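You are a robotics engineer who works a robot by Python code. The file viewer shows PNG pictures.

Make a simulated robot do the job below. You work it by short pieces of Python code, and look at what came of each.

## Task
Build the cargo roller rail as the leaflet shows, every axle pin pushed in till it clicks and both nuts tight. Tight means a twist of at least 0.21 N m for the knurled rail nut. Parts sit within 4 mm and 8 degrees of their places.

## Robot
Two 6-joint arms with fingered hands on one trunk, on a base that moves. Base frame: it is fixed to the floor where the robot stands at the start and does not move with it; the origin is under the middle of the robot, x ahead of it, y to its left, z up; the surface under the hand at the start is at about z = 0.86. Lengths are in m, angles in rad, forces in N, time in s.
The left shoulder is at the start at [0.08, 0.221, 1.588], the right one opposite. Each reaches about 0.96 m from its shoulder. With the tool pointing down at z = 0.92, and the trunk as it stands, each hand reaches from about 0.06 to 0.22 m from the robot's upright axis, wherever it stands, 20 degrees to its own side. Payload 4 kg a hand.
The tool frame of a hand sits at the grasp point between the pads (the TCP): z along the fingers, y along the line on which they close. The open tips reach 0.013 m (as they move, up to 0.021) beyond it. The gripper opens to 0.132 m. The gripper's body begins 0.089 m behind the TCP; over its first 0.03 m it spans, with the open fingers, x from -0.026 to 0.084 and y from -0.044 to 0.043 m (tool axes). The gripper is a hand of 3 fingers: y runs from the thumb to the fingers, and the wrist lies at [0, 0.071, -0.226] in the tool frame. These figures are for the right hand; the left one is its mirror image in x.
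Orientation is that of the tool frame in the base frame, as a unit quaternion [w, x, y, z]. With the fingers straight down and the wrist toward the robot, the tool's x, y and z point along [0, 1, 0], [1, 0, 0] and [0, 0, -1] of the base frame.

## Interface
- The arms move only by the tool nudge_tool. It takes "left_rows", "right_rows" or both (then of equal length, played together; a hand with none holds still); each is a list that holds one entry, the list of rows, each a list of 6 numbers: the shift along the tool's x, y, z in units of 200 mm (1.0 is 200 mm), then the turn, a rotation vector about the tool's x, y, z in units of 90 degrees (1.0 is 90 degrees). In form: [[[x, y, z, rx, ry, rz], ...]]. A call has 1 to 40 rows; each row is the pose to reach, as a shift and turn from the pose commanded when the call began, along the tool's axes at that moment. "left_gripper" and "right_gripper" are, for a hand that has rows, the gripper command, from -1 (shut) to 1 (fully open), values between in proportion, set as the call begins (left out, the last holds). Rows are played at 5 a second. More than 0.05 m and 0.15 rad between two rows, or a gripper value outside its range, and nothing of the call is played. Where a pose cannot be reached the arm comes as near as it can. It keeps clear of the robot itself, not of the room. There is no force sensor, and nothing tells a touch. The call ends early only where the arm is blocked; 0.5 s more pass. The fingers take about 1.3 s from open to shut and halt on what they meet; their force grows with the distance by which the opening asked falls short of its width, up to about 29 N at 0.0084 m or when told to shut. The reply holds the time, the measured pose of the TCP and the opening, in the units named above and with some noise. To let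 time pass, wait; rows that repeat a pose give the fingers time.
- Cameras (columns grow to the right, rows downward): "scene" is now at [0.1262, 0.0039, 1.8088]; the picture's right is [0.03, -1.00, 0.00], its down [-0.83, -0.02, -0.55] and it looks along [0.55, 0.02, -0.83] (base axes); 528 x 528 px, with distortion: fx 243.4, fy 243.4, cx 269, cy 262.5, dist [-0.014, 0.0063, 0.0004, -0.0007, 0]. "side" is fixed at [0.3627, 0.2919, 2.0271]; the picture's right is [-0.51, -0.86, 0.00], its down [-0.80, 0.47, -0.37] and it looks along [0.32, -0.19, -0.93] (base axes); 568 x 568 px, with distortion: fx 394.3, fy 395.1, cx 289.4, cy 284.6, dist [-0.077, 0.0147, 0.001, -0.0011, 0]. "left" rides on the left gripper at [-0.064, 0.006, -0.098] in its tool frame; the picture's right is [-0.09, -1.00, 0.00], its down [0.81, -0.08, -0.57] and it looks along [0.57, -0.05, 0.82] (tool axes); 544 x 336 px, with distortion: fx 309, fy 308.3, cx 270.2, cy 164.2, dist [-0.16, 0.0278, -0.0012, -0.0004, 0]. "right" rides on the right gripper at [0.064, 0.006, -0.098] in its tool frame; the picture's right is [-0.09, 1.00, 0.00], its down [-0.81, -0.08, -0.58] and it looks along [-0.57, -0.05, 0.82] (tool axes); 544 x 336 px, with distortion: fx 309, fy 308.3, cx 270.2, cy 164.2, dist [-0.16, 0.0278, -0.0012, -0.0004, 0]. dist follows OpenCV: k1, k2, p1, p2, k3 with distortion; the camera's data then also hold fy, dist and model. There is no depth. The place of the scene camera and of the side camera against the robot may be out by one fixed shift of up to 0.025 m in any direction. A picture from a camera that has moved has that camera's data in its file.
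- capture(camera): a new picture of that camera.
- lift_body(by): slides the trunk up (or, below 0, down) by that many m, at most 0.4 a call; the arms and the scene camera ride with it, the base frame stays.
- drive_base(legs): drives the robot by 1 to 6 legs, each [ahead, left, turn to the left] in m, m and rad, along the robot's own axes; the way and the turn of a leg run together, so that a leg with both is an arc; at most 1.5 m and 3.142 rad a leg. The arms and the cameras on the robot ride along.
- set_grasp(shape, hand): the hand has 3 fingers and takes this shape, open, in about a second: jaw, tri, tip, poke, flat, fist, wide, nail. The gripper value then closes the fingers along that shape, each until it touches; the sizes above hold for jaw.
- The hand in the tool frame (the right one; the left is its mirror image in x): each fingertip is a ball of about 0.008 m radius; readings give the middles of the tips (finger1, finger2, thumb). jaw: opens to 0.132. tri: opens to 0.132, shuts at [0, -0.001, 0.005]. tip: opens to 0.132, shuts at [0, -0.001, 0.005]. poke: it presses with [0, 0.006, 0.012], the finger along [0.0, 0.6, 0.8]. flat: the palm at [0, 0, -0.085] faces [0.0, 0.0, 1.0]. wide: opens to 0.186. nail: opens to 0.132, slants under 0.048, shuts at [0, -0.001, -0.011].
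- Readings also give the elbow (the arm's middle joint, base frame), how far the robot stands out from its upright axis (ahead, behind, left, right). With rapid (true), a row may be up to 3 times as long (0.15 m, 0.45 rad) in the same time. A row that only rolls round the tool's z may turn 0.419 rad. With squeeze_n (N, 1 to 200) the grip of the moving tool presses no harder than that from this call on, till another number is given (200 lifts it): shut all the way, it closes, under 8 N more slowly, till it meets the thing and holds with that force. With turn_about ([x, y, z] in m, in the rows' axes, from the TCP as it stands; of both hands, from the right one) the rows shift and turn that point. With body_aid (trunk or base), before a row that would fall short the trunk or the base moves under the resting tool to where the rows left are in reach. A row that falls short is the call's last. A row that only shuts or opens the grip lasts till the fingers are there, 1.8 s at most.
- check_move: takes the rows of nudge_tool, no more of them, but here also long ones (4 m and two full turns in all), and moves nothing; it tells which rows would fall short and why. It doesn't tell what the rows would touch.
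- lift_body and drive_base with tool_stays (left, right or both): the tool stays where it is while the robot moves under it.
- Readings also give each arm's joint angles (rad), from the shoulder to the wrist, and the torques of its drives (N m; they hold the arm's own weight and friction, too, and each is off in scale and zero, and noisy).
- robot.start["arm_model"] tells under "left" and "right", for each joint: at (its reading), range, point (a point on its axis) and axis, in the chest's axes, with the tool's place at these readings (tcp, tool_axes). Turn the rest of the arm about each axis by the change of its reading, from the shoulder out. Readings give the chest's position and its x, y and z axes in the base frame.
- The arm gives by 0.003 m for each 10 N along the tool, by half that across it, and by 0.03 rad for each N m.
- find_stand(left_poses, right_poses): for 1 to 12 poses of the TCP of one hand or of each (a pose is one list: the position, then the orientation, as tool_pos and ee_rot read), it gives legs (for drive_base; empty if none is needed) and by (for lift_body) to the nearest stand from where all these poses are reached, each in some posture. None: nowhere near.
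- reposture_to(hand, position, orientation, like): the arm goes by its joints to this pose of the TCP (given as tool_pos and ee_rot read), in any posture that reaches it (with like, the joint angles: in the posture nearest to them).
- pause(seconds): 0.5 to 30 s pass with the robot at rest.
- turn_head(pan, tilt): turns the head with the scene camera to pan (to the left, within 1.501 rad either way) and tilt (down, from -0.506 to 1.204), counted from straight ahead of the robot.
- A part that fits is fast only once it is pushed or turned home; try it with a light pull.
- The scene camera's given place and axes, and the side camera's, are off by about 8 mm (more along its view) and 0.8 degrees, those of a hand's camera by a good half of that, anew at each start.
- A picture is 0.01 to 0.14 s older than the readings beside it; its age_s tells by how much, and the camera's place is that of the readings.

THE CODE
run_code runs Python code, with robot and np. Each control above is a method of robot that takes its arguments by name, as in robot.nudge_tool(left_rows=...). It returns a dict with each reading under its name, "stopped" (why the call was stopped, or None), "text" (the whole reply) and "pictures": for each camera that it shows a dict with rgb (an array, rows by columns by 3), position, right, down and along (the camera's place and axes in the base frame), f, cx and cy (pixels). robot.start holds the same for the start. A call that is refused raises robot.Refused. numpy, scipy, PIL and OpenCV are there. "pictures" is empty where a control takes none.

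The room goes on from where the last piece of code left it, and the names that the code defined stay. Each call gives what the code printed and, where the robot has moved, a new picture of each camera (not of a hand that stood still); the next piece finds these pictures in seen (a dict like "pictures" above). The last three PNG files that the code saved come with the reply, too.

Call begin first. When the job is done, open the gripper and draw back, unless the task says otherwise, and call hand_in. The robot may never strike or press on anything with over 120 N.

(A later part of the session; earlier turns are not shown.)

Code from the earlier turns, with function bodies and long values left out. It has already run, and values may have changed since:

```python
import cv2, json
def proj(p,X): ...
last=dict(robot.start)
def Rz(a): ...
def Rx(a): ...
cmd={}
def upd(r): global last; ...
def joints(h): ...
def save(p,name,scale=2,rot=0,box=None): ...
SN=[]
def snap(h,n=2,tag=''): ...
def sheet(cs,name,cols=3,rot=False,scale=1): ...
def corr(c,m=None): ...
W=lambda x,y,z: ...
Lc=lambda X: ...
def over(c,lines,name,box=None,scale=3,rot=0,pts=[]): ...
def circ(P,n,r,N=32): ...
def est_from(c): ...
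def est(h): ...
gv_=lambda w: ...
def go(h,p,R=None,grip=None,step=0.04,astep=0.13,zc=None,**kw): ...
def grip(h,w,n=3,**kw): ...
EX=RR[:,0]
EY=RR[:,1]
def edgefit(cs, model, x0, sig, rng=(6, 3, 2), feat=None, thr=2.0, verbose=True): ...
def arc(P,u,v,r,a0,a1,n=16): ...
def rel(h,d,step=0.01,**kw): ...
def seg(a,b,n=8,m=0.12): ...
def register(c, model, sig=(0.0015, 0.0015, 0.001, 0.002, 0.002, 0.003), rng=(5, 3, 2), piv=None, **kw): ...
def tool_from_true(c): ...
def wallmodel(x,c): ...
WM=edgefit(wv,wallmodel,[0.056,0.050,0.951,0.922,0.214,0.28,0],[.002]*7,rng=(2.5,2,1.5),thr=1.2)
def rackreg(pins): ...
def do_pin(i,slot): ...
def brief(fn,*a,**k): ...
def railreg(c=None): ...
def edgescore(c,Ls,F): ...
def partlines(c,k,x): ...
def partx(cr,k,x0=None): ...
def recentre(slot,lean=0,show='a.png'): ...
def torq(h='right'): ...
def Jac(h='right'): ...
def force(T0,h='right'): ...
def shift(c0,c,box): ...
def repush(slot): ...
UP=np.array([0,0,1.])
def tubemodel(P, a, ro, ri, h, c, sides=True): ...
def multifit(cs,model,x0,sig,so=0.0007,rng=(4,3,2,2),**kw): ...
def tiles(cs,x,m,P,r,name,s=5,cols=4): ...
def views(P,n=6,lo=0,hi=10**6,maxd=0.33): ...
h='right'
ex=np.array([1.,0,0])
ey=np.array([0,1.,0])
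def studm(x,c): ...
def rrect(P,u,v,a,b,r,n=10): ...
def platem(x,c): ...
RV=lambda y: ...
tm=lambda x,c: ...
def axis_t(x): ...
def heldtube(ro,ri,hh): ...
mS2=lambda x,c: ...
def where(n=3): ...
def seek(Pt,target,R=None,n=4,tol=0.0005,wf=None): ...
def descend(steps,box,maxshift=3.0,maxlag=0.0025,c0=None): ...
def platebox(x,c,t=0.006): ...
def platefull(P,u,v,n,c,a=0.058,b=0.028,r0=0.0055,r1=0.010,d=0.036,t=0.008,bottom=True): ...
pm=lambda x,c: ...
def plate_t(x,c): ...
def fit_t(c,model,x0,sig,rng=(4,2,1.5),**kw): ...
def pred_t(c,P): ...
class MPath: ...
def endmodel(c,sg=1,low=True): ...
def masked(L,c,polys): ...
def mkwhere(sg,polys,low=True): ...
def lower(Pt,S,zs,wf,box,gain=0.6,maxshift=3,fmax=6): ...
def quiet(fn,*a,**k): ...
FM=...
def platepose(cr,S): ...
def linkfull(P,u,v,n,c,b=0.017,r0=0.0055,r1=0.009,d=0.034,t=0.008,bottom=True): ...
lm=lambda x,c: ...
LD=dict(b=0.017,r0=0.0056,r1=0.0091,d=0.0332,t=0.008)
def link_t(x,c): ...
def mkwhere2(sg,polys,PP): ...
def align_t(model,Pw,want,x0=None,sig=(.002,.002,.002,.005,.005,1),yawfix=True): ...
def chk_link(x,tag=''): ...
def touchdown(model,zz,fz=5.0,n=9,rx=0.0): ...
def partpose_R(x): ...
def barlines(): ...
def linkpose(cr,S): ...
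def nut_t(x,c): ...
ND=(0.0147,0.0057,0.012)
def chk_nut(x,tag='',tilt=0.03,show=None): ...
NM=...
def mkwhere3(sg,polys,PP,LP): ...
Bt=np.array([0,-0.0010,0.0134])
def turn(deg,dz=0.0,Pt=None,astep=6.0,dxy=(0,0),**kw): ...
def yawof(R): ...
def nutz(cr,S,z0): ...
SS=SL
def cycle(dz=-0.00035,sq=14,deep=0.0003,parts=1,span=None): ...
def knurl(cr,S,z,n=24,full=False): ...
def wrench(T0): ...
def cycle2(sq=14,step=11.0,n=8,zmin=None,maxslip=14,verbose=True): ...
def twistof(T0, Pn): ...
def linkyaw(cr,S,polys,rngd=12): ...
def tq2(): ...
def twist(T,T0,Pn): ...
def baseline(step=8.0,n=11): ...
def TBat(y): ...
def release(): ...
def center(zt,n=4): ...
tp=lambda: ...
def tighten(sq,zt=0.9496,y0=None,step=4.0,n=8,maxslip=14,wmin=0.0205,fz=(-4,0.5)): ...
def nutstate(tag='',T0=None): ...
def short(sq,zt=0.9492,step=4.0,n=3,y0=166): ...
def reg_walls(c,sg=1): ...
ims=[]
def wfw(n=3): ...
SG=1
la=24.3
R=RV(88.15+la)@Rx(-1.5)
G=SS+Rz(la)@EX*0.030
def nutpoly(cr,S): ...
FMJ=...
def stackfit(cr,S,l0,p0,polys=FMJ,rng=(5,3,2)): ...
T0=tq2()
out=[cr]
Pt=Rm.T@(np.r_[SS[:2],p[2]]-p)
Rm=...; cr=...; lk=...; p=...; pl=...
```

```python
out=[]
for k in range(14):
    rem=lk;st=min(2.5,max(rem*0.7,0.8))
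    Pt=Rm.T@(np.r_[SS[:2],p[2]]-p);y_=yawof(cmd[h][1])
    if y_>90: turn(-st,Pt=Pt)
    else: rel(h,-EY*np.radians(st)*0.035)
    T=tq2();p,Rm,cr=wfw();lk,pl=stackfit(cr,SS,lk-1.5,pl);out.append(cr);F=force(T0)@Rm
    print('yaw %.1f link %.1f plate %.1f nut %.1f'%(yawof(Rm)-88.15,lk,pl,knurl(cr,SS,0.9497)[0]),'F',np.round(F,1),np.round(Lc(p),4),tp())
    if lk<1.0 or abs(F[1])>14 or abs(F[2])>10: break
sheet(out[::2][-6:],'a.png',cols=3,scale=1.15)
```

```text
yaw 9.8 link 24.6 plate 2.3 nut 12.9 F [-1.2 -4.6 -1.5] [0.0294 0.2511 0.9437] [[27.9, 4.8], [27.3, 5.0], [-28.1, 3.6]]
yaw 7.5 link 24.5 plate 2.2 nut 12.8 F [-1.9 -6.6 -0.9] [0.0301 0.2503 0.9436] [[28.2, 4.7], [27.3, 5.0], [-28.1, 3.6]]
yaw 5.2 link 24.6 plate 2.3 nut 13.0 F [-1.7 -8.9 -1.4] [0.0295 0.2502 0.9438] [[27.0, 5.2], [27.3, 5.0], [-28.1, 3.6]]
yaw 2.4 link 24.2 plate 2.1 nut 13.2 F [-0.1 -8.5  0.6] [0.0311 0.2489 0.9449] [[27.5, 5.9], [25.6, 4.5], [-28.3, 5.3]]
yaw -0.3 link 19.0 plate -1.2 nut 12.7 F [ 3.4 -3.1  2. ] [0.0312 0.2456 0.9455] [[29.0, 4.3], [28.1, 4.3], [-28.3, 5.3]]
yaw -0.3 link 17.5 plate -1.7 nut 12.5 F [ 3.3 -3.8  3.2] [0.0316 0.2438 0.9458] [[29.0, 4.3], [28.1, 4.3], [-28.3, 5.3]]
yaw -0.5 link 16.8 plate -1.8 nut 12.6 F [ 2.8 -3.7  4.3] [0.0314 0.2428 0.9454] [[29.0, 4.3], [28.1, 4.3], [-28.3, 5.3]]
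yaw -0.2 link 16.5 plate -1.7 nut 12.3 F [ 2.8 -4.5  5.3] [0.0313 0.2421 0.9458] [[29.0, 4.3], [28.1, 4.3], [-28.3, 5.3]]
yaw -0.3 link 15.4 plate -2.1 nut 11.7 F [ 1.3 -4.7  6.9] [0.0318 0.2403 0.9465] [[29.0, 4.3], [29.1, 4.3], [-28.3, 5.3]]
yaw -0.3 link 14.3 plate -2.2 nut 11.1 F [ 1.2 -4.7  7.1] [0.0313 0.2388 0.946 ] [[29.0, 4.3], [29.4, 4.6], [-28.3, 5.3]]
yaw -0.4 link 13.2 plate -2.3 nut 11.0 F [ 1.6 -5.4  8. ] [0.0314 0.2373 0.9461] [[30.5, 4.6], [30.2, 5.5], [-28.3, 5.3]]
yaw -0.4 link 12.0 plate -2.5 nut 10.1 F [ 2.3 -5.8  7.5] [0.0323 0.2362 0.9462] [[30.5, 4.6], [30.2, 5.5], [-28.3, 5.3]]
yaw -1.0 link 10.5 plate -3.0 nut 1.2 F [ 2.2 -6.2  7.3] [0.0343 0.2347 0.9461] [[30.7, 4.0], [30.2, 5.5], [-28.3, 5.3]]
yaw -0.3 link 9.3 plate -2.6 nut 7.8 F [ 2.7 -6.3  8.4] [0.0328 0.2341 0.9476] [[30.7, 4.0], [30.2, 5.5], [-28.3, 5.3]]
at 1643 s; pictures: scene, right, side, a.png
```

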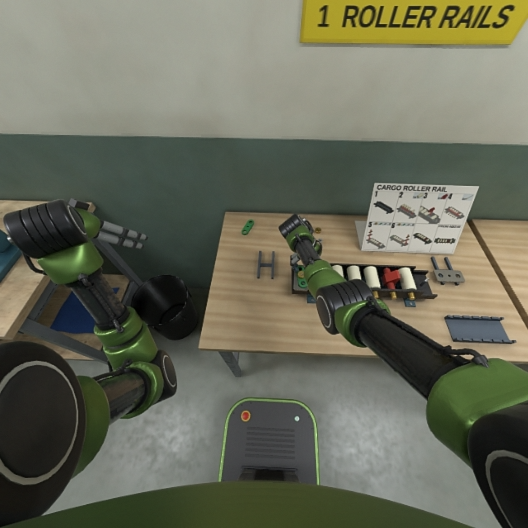

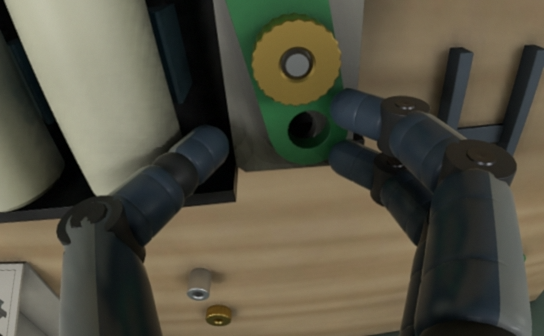

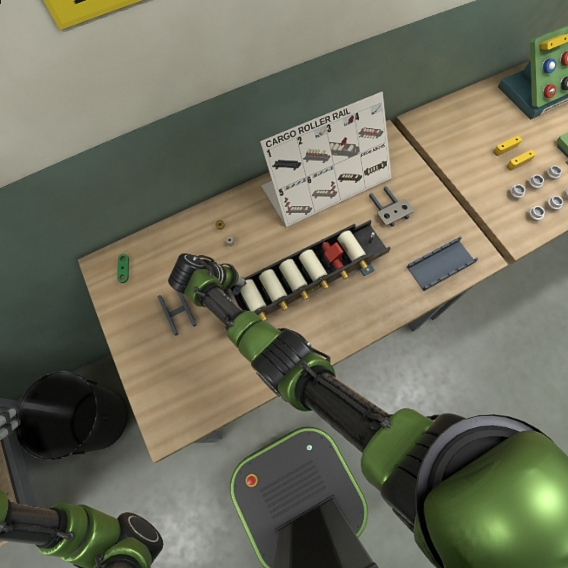

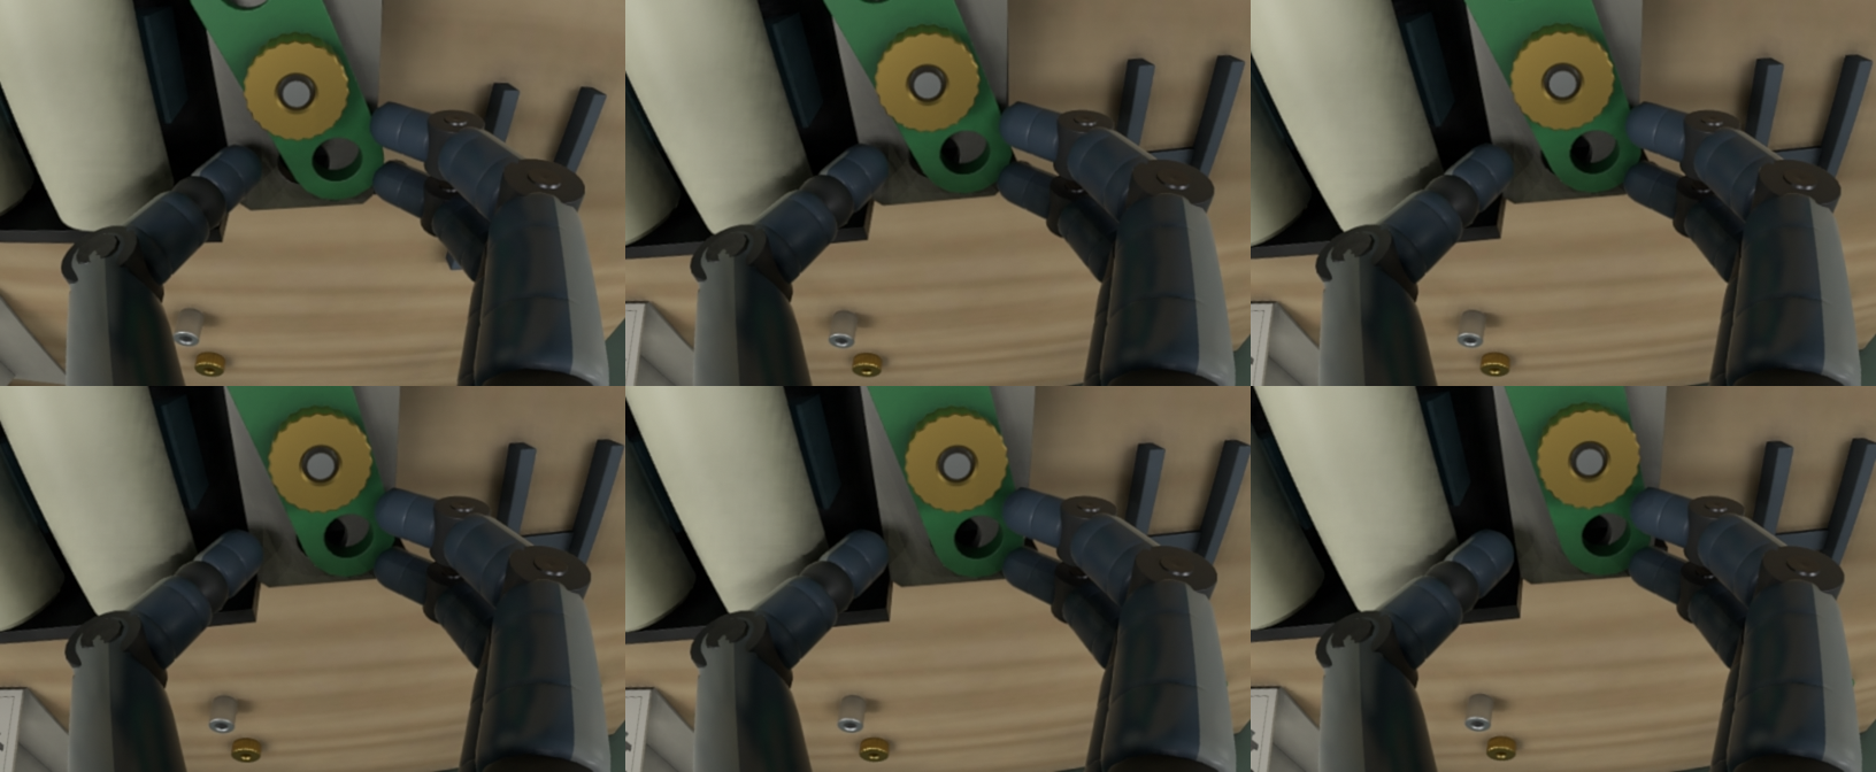

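```python
out=[]
for w in(0.0345,0.031,0.0275,0.024,0.0205,0.017):
    grip(h,w,2);T=tq2();p,Rm,cr=wfw();lk,pl=stackfit(cr,SS,lk-1.5,pl);out.append(cr);F=force(T0)@Rm
    print('w',w,'link %.1f plate %.1f nut %.1f'%(lk,pl,knurl(cr,SS,0.9497)[0]),'F',np.round(F,1),np.round(Lc(p),4),tp())
    if lk<2.2 or abs(F[1])>14 or abs(F[2])>15: break
sheet(out,'a.png',cols=3,scale=1.15)
```

```text
w 0.0345 link 8.0 plate -2.7 nut 6.7 F [-0.2 -4.6 12.5] [0.0318 0.2336 0.9497] [[25.5, 3.6], [27.4, 4.9], [-25.8, 3.3]]
w 0.031 link 7.8 plate -2.6 nut 7.3 F [-0.5 -5.2 13.2] [0.0318 0.2337 0.95  ] [[23.7, 5.2], [25.1, 4.6], [-25.2, 3.4]]
w 0.0275 link 7.6 plate -2.6 nut 9.3 F [-0.5 -5.1 13.5] [0.0318 0.2336 0.9502] [[21.8, 5.0], [21.4, 5.0], [-23.3, 4.0]]
w 0.024 link 7.1 plate -2.5 nut 13.5 F [-0.4 -5.1 12.1] [0.0317 0.2338 0.9481] [[20.9, 4.4], [21.0, 4.2], [-20.8, 3.9]]
w 0.0205 link 6.9 plate -2.4 nut 2.4 F [ 1.9  8.9 16.5] [0.0329 0.2272 0.9506] [[14.9, 5.6], [17.3, 4.8], [-18.8, 3.7]]
at 1652 s; pictures: scene, right, side, a.png
```

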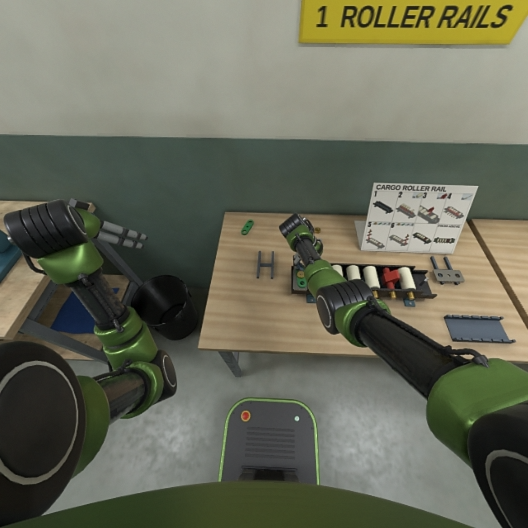

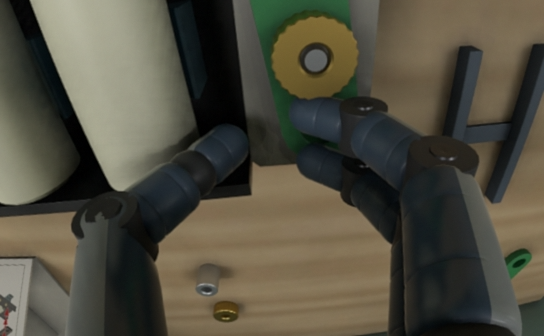

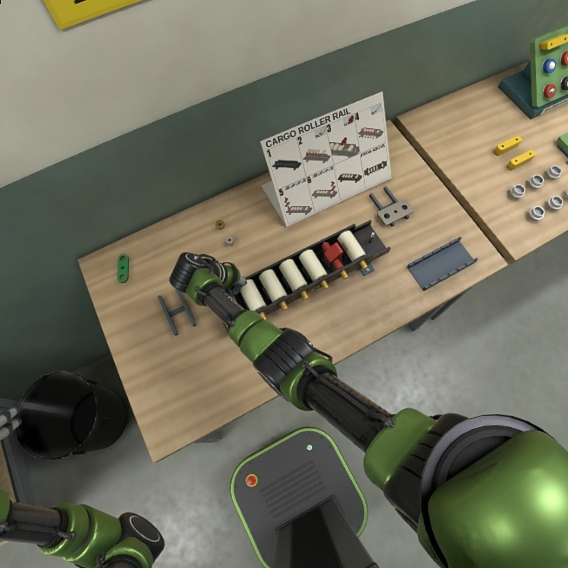

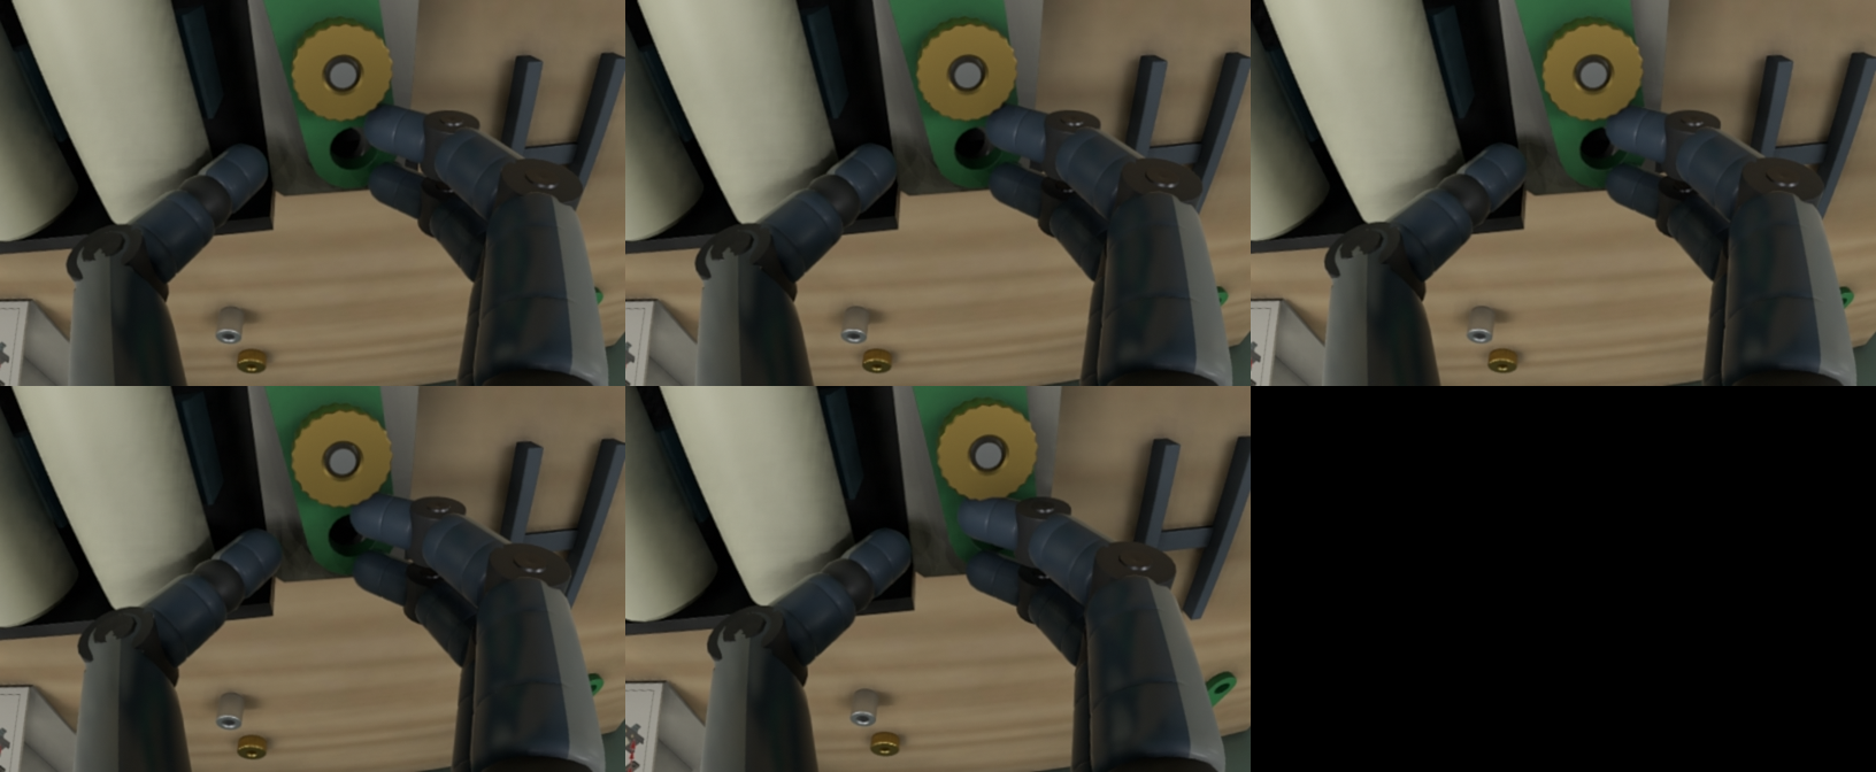

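```python
go(h,cmd[h][0]+[0,0.006,0.012],step=0.004);rel(h,[0,0,0.035],step=0.012)
R=RV(88.15)@Rx(-4)
go(h,np.r_[SS[:2],0.99],R,grip=1.0);grip(h,0.132,3);upd(robot.pause(seconds=0.5))
FMO=FM
p,Rm,cr=where();lk,pl=stackfit(cr,SS,7,-2.5,FM);print('link %.1f plate %.1f'%(lk,pl),knurl(cr,SS,0.9497),'roller1',partx(cr,0)[0],last['right_fingertips'])
Tt=np.array([0,-0.075,0.0042]);HF=np.r_[SS[:2],0.9365]+Rz(lk)@EX*0.0332
go(h,HF+UP*0.022-R@Tt,R,step=0.025);upd(robot.pause(seconds=0.5));c=snap(h,3);cr=corr(c);p,Rm=est_from(c);Tp=p+Rm@Tt
over(cr,[circ(HF,UP,0.009),circ(Tp,(Tp-cr['position'])/np.linalg.norm(Tp-cr['position']),0.008)]+wallmodel(WM,cr),'a.png',None,3);print(np.round(joints(h),2))
```

```text
link 7.4 plate -2.2 (np.float64(2.453624744224626), np.float64(2718.2609308392257)) roller1 0.0005999999999999886 [[0.0119, 0.0739, 0.0048], [-0.012, 0.0743, 0.0053], [-0.0005, -0.0747, 0.0037]]
[-0.43  0.83  0.    0.46 -0.57 -1.57 -1.06]
at 1660 s; pictures: scene, right, side, a.png
```

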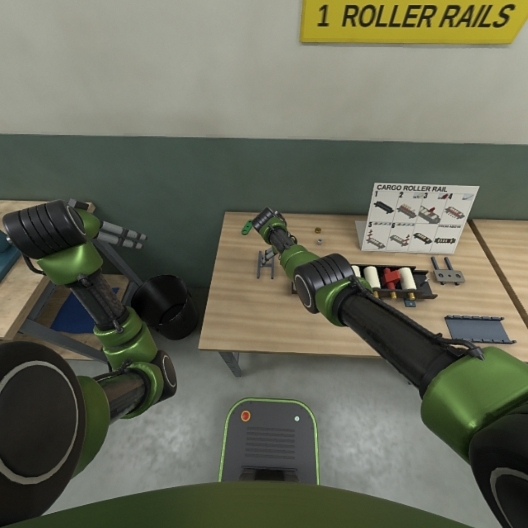

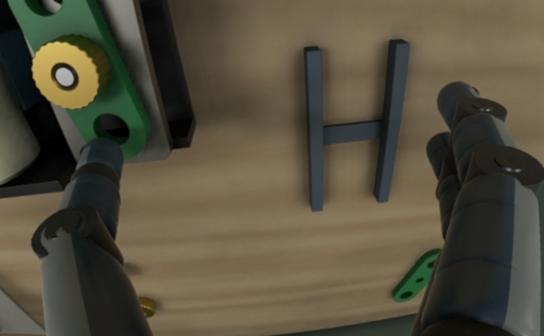

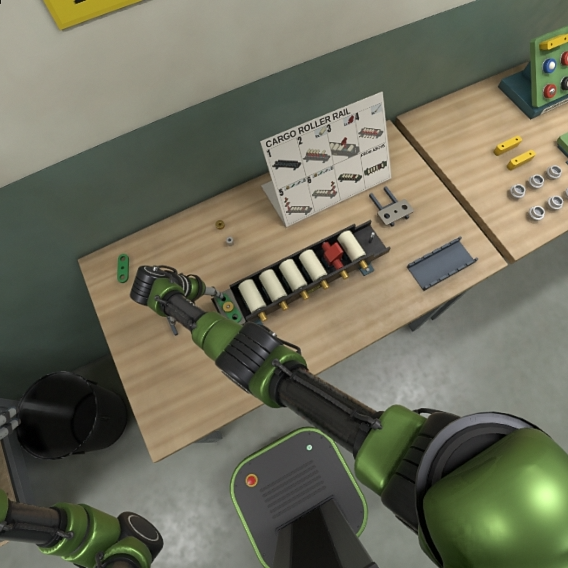

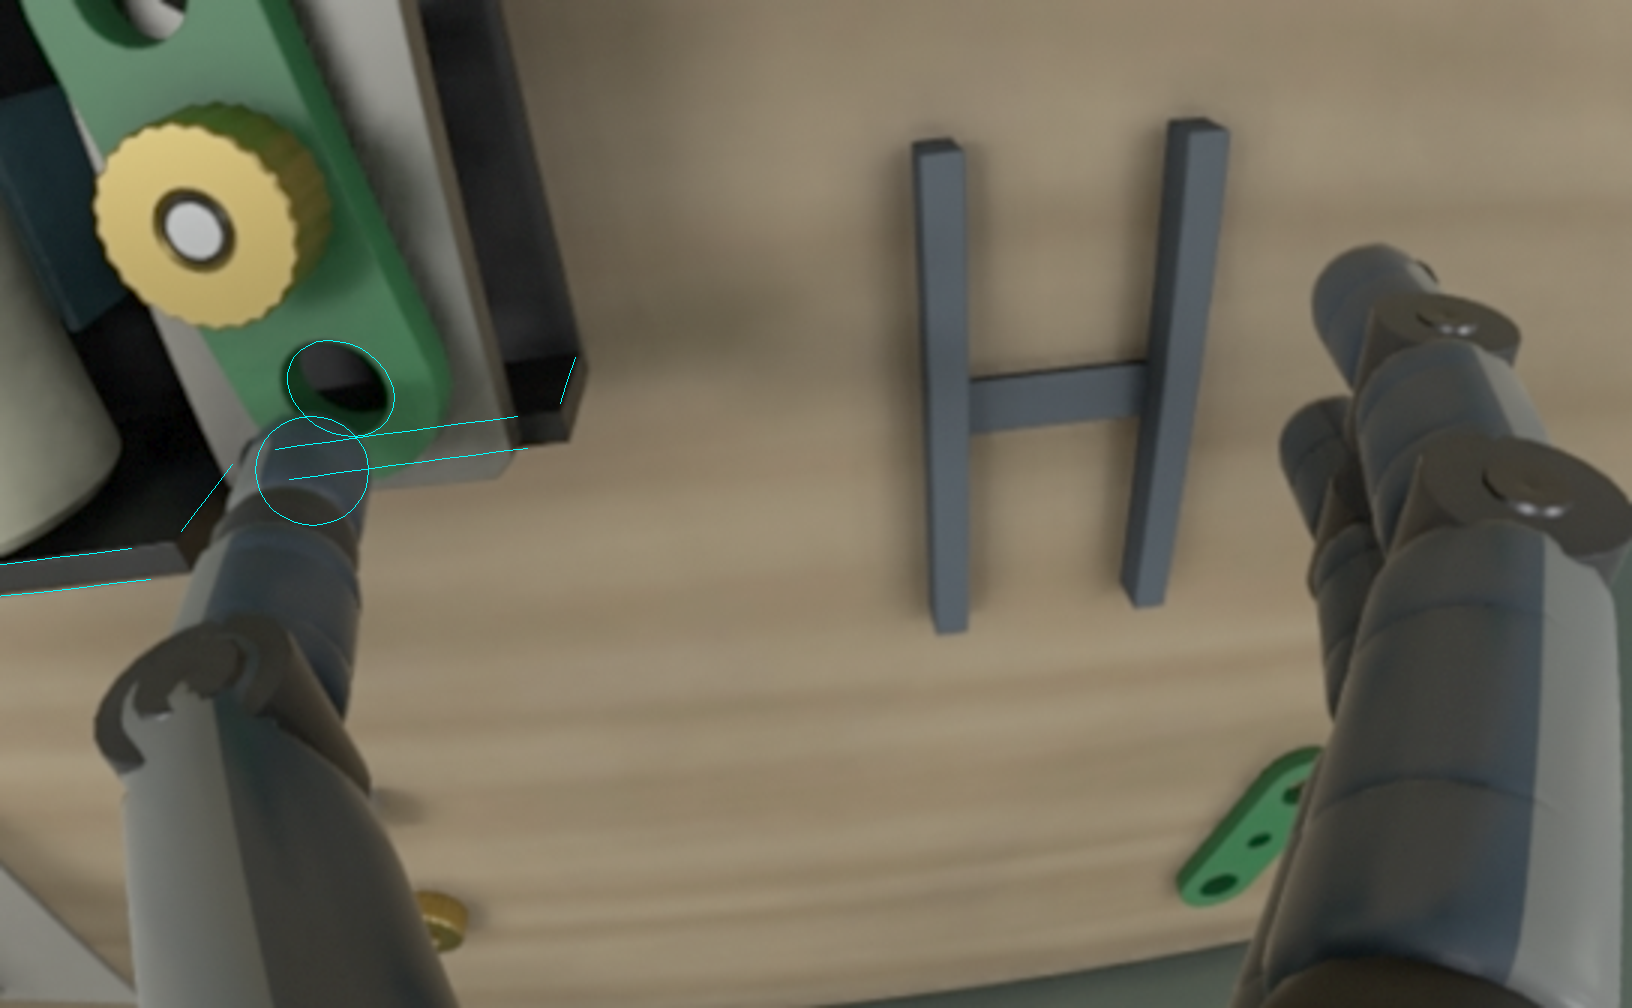

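```python
def wft(n=3):
    c=snap('right',n)
    def mdl(cc):
        L=masked(endmodel(cc,SG,False)+[arc(np.r_[SS[:2],0.9497],ex,ey,ND[0],0,352,46),arc(SS,ex,ey,0.0039,0,345,24),seg(W(-0.045,SG*WM[5],0.8942),W(0.045,SG*WM[5],0.8942),20,0.02)],cc,FM)
        return L
    cr=quiet(register,corr(c),mdl,sig=(.0015,.0015,.001,.001,.001,.002),rng=(4,2,2),verbose=False);p,R=tool_from_true(cr);return p,R,cr
p,Rm,cr=seek(Tt,HF+UP*0.011,R,wf=wft,n=3);T0=tq2()
for z in(0.007,0.004,0.002,0.0,-0.0015,-0.003):
    Tp=p+Rm@Tt;go(h,cmd[h][0]+np.r_[0.4*(HF-Tp)[:2],HF[2]+z-Tp[2]],step=0.003);p,Rm,cr=wft();F=force(T0);print(np.round((p+Rm@Tt-HF)*1000,1),np.round(F,1))
    if F[2]<-4: break
over(cr,[circ(HF,UP,0.009),circ(np.r_[SS[:2],0.9497],UP,0.0147)],'a.png',(0,0,272,240),5)
```

```text
seek err mm [-3.4 -1.7 -8.8] deg [ 0.93  0.07 -0.08]
 seek err mm [ 0.5 -0.  -0.8] deg [-0.07  0.02 -0.04]
[-0.5  0.3  8.2] [ 0.4  0.1 -0.7]
[-2.   2.3  8.8] [-0.  -0.3 -4.3]
at 1663 s; pictures: scene, right, side, a.png
```

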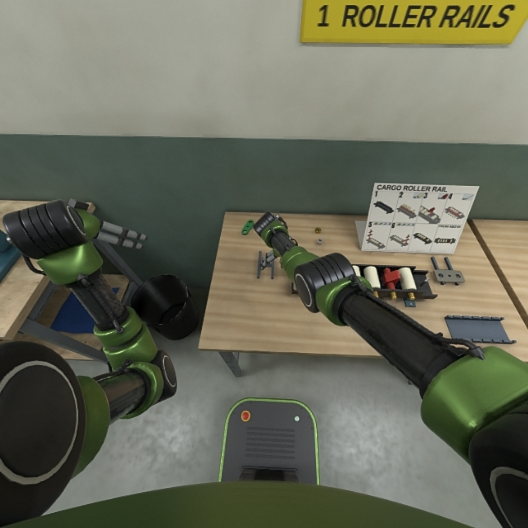

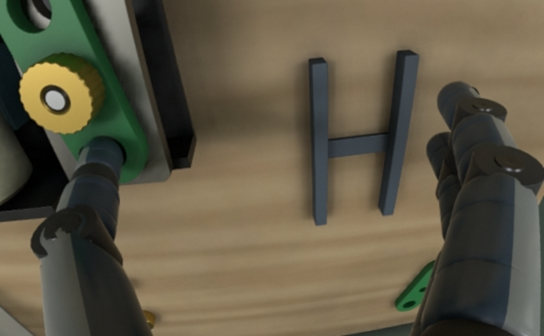

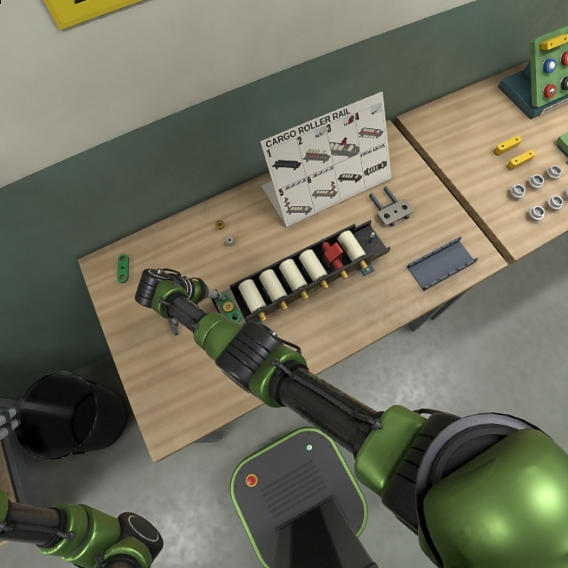

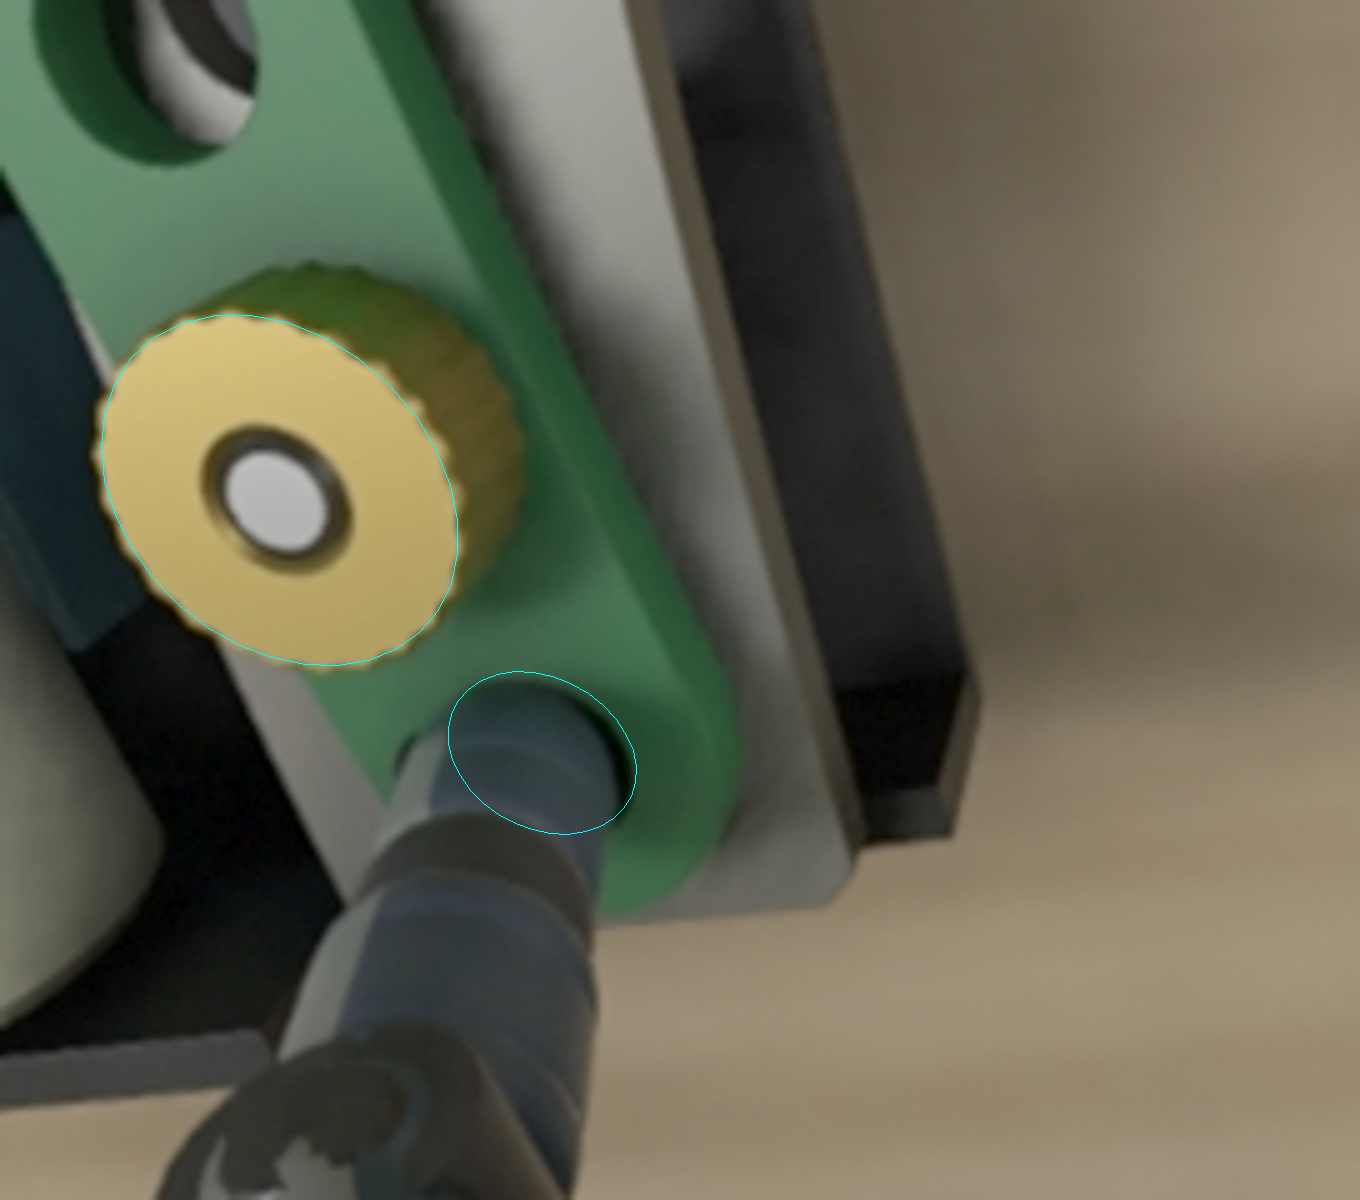

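```python
for i in range(8):
    rel(h,[0,0,-0.002]);F=force(T0);print(np.round(F,1))
    if F[2]<-14: break
out=[]
for k in range(9):
    rel(h,-EY*0.0015);T=tq2();p,Rm,cr=wft();F=force(T0);lk,pl=stackfit(cr,SS,lk-0.5,pl,FM,rng=(3,2,2));out.append(cr)
    print('link %.1f plate %.1f nut %.1f'%(lk,pl,knurl(cr,SS,0.9497)[0]),np.round((p+Rm@Tt-HF)*1000,1),np.round(F,1),tp()[2])
    if lk<1.5 or (p+Rm@Tt-HF)[1]<-0.009: break
over(cr,linkfull(np.r_[SS[:2],0.9365],Rz(lk)@EX,Rz(lk)@EY,UP,cr,**LD),'a.png',(0,0,272,240),5)
```

```text
[ 1.6 -0.7 -8.3]
Traceback (most recent call last):
  File "code175", line 3, in <module>
    rel(h,[0,0,-0.002]);F=force(T0);print(np.round(F,1))
    ~~~^^^^^^^^^^^^^^^^
  File "code29", line 9, in rel
    def rel(h,d,step=0.01,**kw): go(h,cmd[h][0]+np.array(d,float),step=step,**kw)
                                 ~~^^^^^^^^^^^^^^^^^^^^^^^^^^^^^^^^^^^^^^^^^^^^^^
  File "code23", line 8, in go
    if me>0.002: raise Exception('not feasible %.4f %s'%(me,q))
                 ^^^^^^^^^^^^^^^^^^^^^^^^^^^^^^^^^^^^^^^^^^^^^^
Exception: not feasible 0.0041 [-0.4187  0.8788  0.      0.2888 -0.5531 -1.4613 -1.0092]
at 1664 s; pictures: scene, side
```

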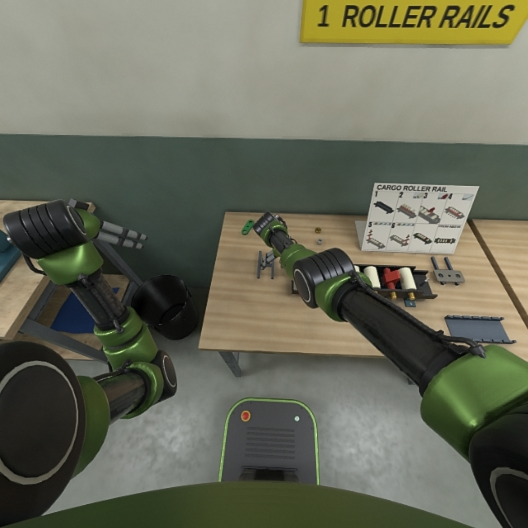

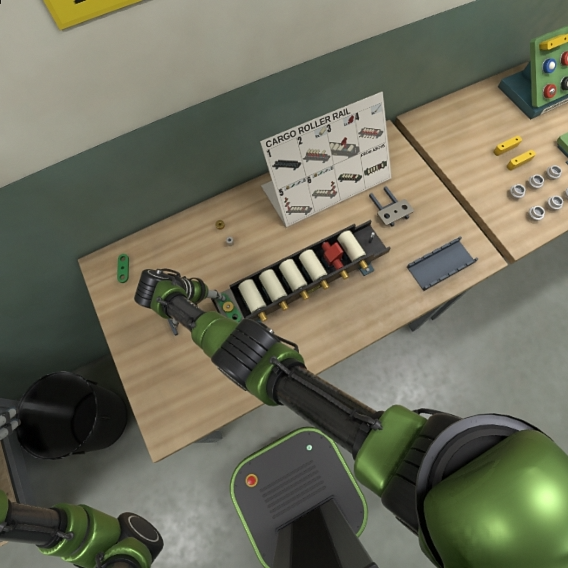

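```python
rel(h,[0,0,0.035],step=0.008)
G=np.r_[SS[:2],0]+Rz(lk)@(-0.035*EX-0.0275*EY)
go(h,np.r_[G[:2],0.975]-R@Tt,R,step=0.02)
p,Rm,cr=seek(Tt,np.r_[G[:2],0.953],R,wf=wft,n=3);T0=tq2()
for z in(0.946,0.942,0.940,0.938,0.9365,0.935,0.9335,0.932):
    Tp=p+Rm@Tt;go(h,cmd[h][0]+np.r_[0.4*(G-Tp)[:2],max(z-Tp[2],-0.007 if z>0.939 else -0.002)],step=0.003);p,Rm,cr=wft();F=force(T0);print(np.round(Lc(p+Rm@Tt),4),np.round(F,1))
    if F[2]<-4: break
save(cr,'a.png',3)
```

```text
seek err mm [ -2.3  -0.8 -22.2] deg [-0.   -0.35 -0.08]
 seek err mm [ 1.6 -0.9  0.9] deg [ 0.3  -0.46 -0.02]
 seek err mm [-0.8 -0.7 -0.2] deg [ 0.34  0.12 -0.04]
[-0.0311  0.2134  0.9467] [ 0.4  0.2 -0.6]
[-0.0297  0.2135  0.9421] [ 0.2  0.1 -0.6]
[-0.0306  0.2127  0.9394] [ 0.2 -0.1 -0.9]
[-0.0307  0.2131  0.9381] [ 0.2 -0.1 -0.7]
[-0.031   0.2126  0.937 ] [0.  0.5 0.4]
[-0.0315  0.2125  0.9349] [ 0.3  0.2 -0.8]
[-0.0314  0.2123  0.9337] [ 0.6  0.7 -1.4]
[-0.0313  0.2127  0.9321] [ 0.5  1.5 -1.5]
at 1676 s; pictures: scene, right, side, a.png
```

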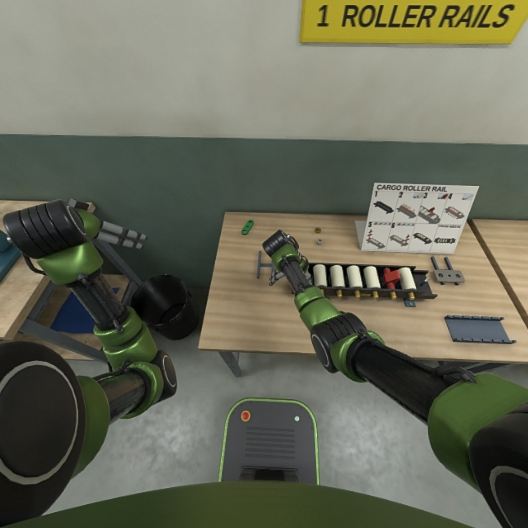

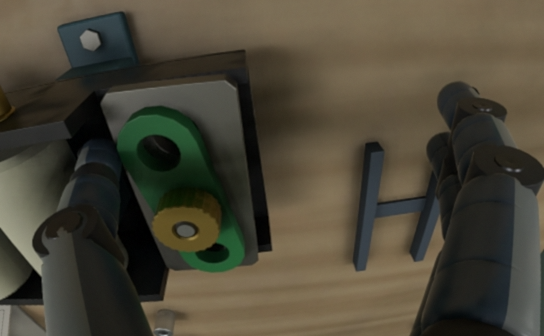

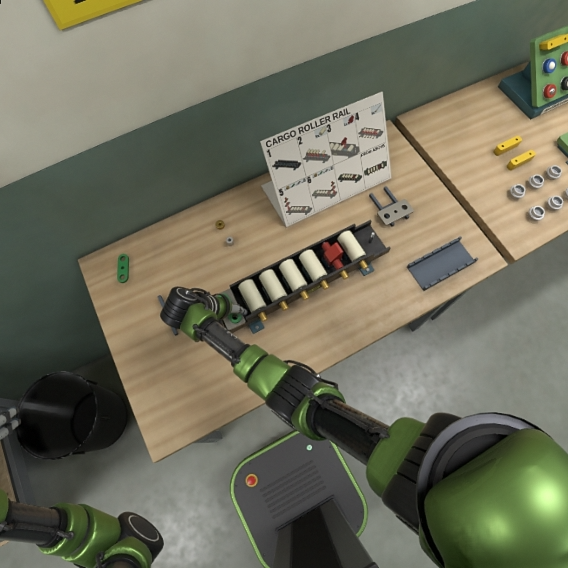

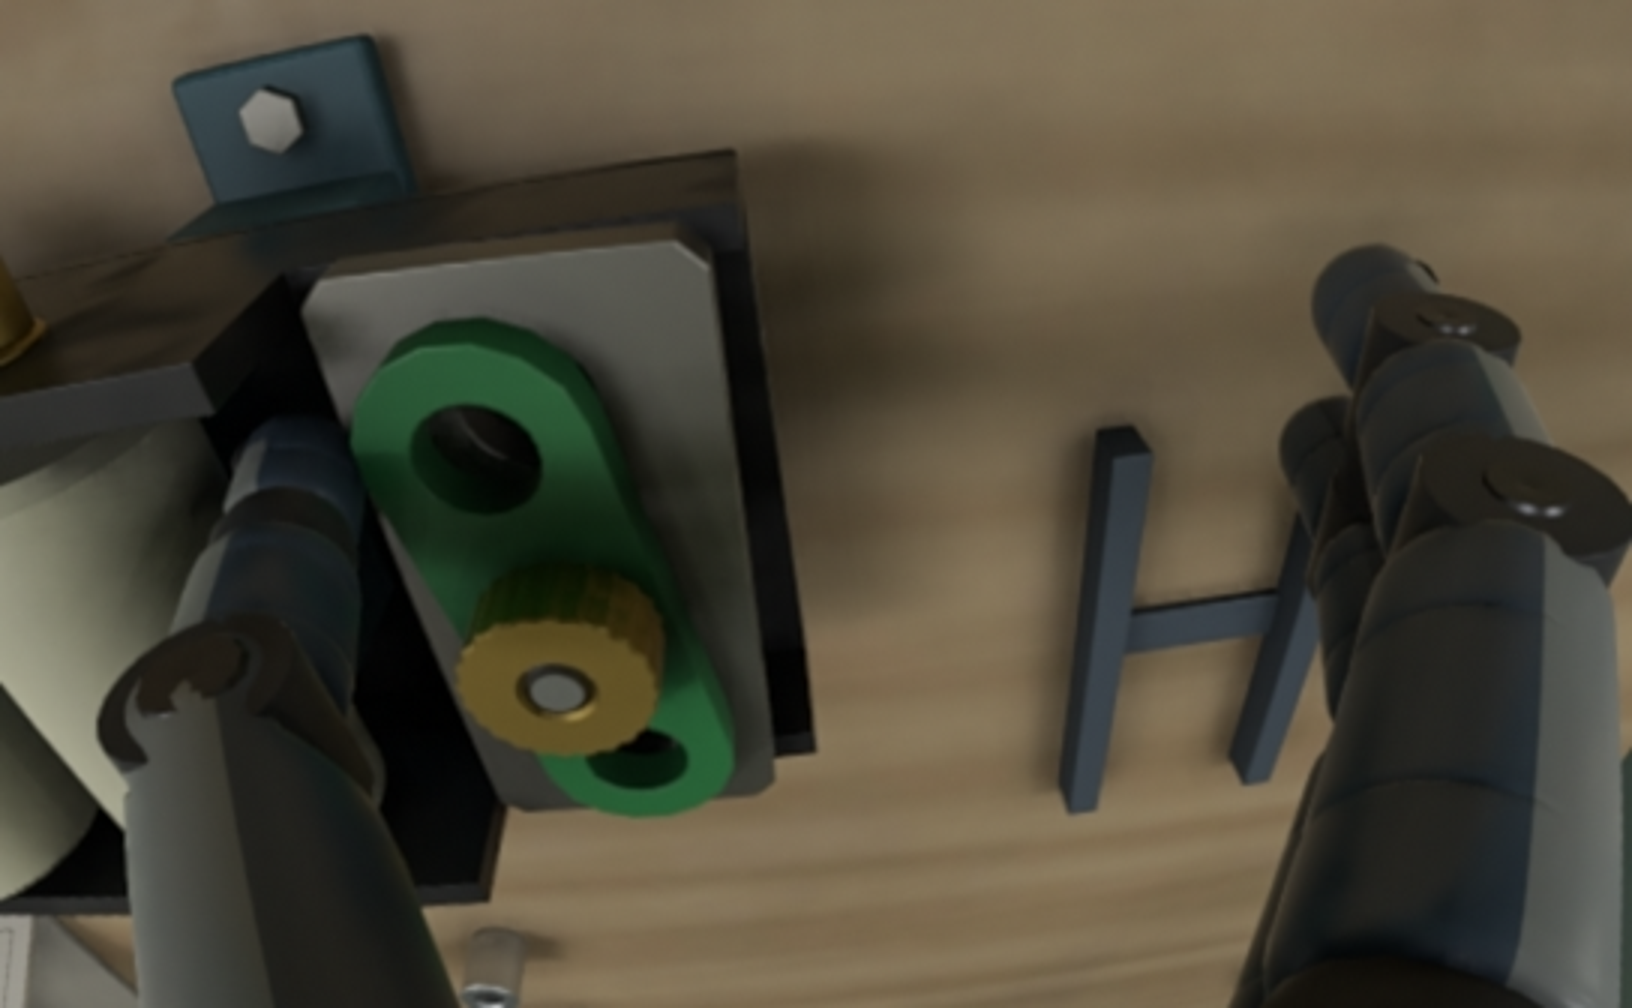

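```python
out=[];print(stackfit(cr,SS,7.4,-2.2,FM),knurl(cr,SS,0.9497))
for k in range(14):
    F=force(T0);rel(h,EY*0.0015+UP*(0.0006 if k<3 else (0.0005 if F[2]<-8 else 0)));T=tq2();p,Rm,cr=wft();F=force(T0);lk,pl=stackfit(cr,SS,lk-0.5,pl,FM,rng=(3,2,2));out.append(cr)
    print('link %.1f plate %.1f nut %.1f'%(lk,pl,knurl(cr,SS,0.9497)[0]),np.round(Lc(p+Rm@Tt),4),np.round(F,1),tp()[2])
    if lk<1.2 or abs(F[1])>16 or Lc(p+Rm@Tt)[1]>0.2245: break
over(cr,linkfull(np.r_[SS[:2],0.9365],Rz(lk)@EX,Rz(lk)@EY,UP,cr,**LD),'a.png',(20,40,320,300),4.5)
```

```text
(np.float64(7.539971108909785), np.float64(-2.2033527408268223)) (np.float64(2.4677715630955137), np.float64(2041.2067630226832))
link 7.5 plate -2.2 nut 2.1 [-0.0313  0.2134  0.9318] [ 0.4  2.7 -1.7] [-75.9, 3.3]
link 7.5 plate -2.2 nut 2.4 [-0.0314  0.2144  0.9327] [-0.1  4.4 -1. ] [-76.4, 4.8]
link 7.5 plate -2.3 nut 2.7 [-0.0307  0.2152  0.9343] [ 0.7  5.7 -2.6] [-74.7, 3.2]
link 7.5 plate -2.3 nut 2.3 [-0.0306  0.2161  0.9349] [ 0.8  7.1 -4.6] [-75.1, 3.8]
link 7.4 plate -2.3 nut 2.5 [-0.0306  0.2168  0.9345] [ 0.3  7.8 -2.6] [-75.7, 4.5]
link 7.4 plate -2.4 nut 2.7 [-0.0306  0.2177  0.9346] [ 0.  10.2 -2.5] [-75.7, 4.5]
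link 7.3 plate -2.4 nut 2.4 [-0.0306  0.2178  0.9349] [ 0.  12.3 -3.2] [-75.7, 4.5]
link 6.8 plate -2.5 nut 2.5 [-0.0309  0.2184  0.9345] [-1.1 14.2 -2.5] [-76.7, 2.7]
link 5.5 plate -0.3 nut 10.4 [-0.0303  0.2278  0.9368] [-0.  -0.4 -7.1] [-74.7, 3.9]
at 1687 s; pictures: scene, right, side, a.png
```

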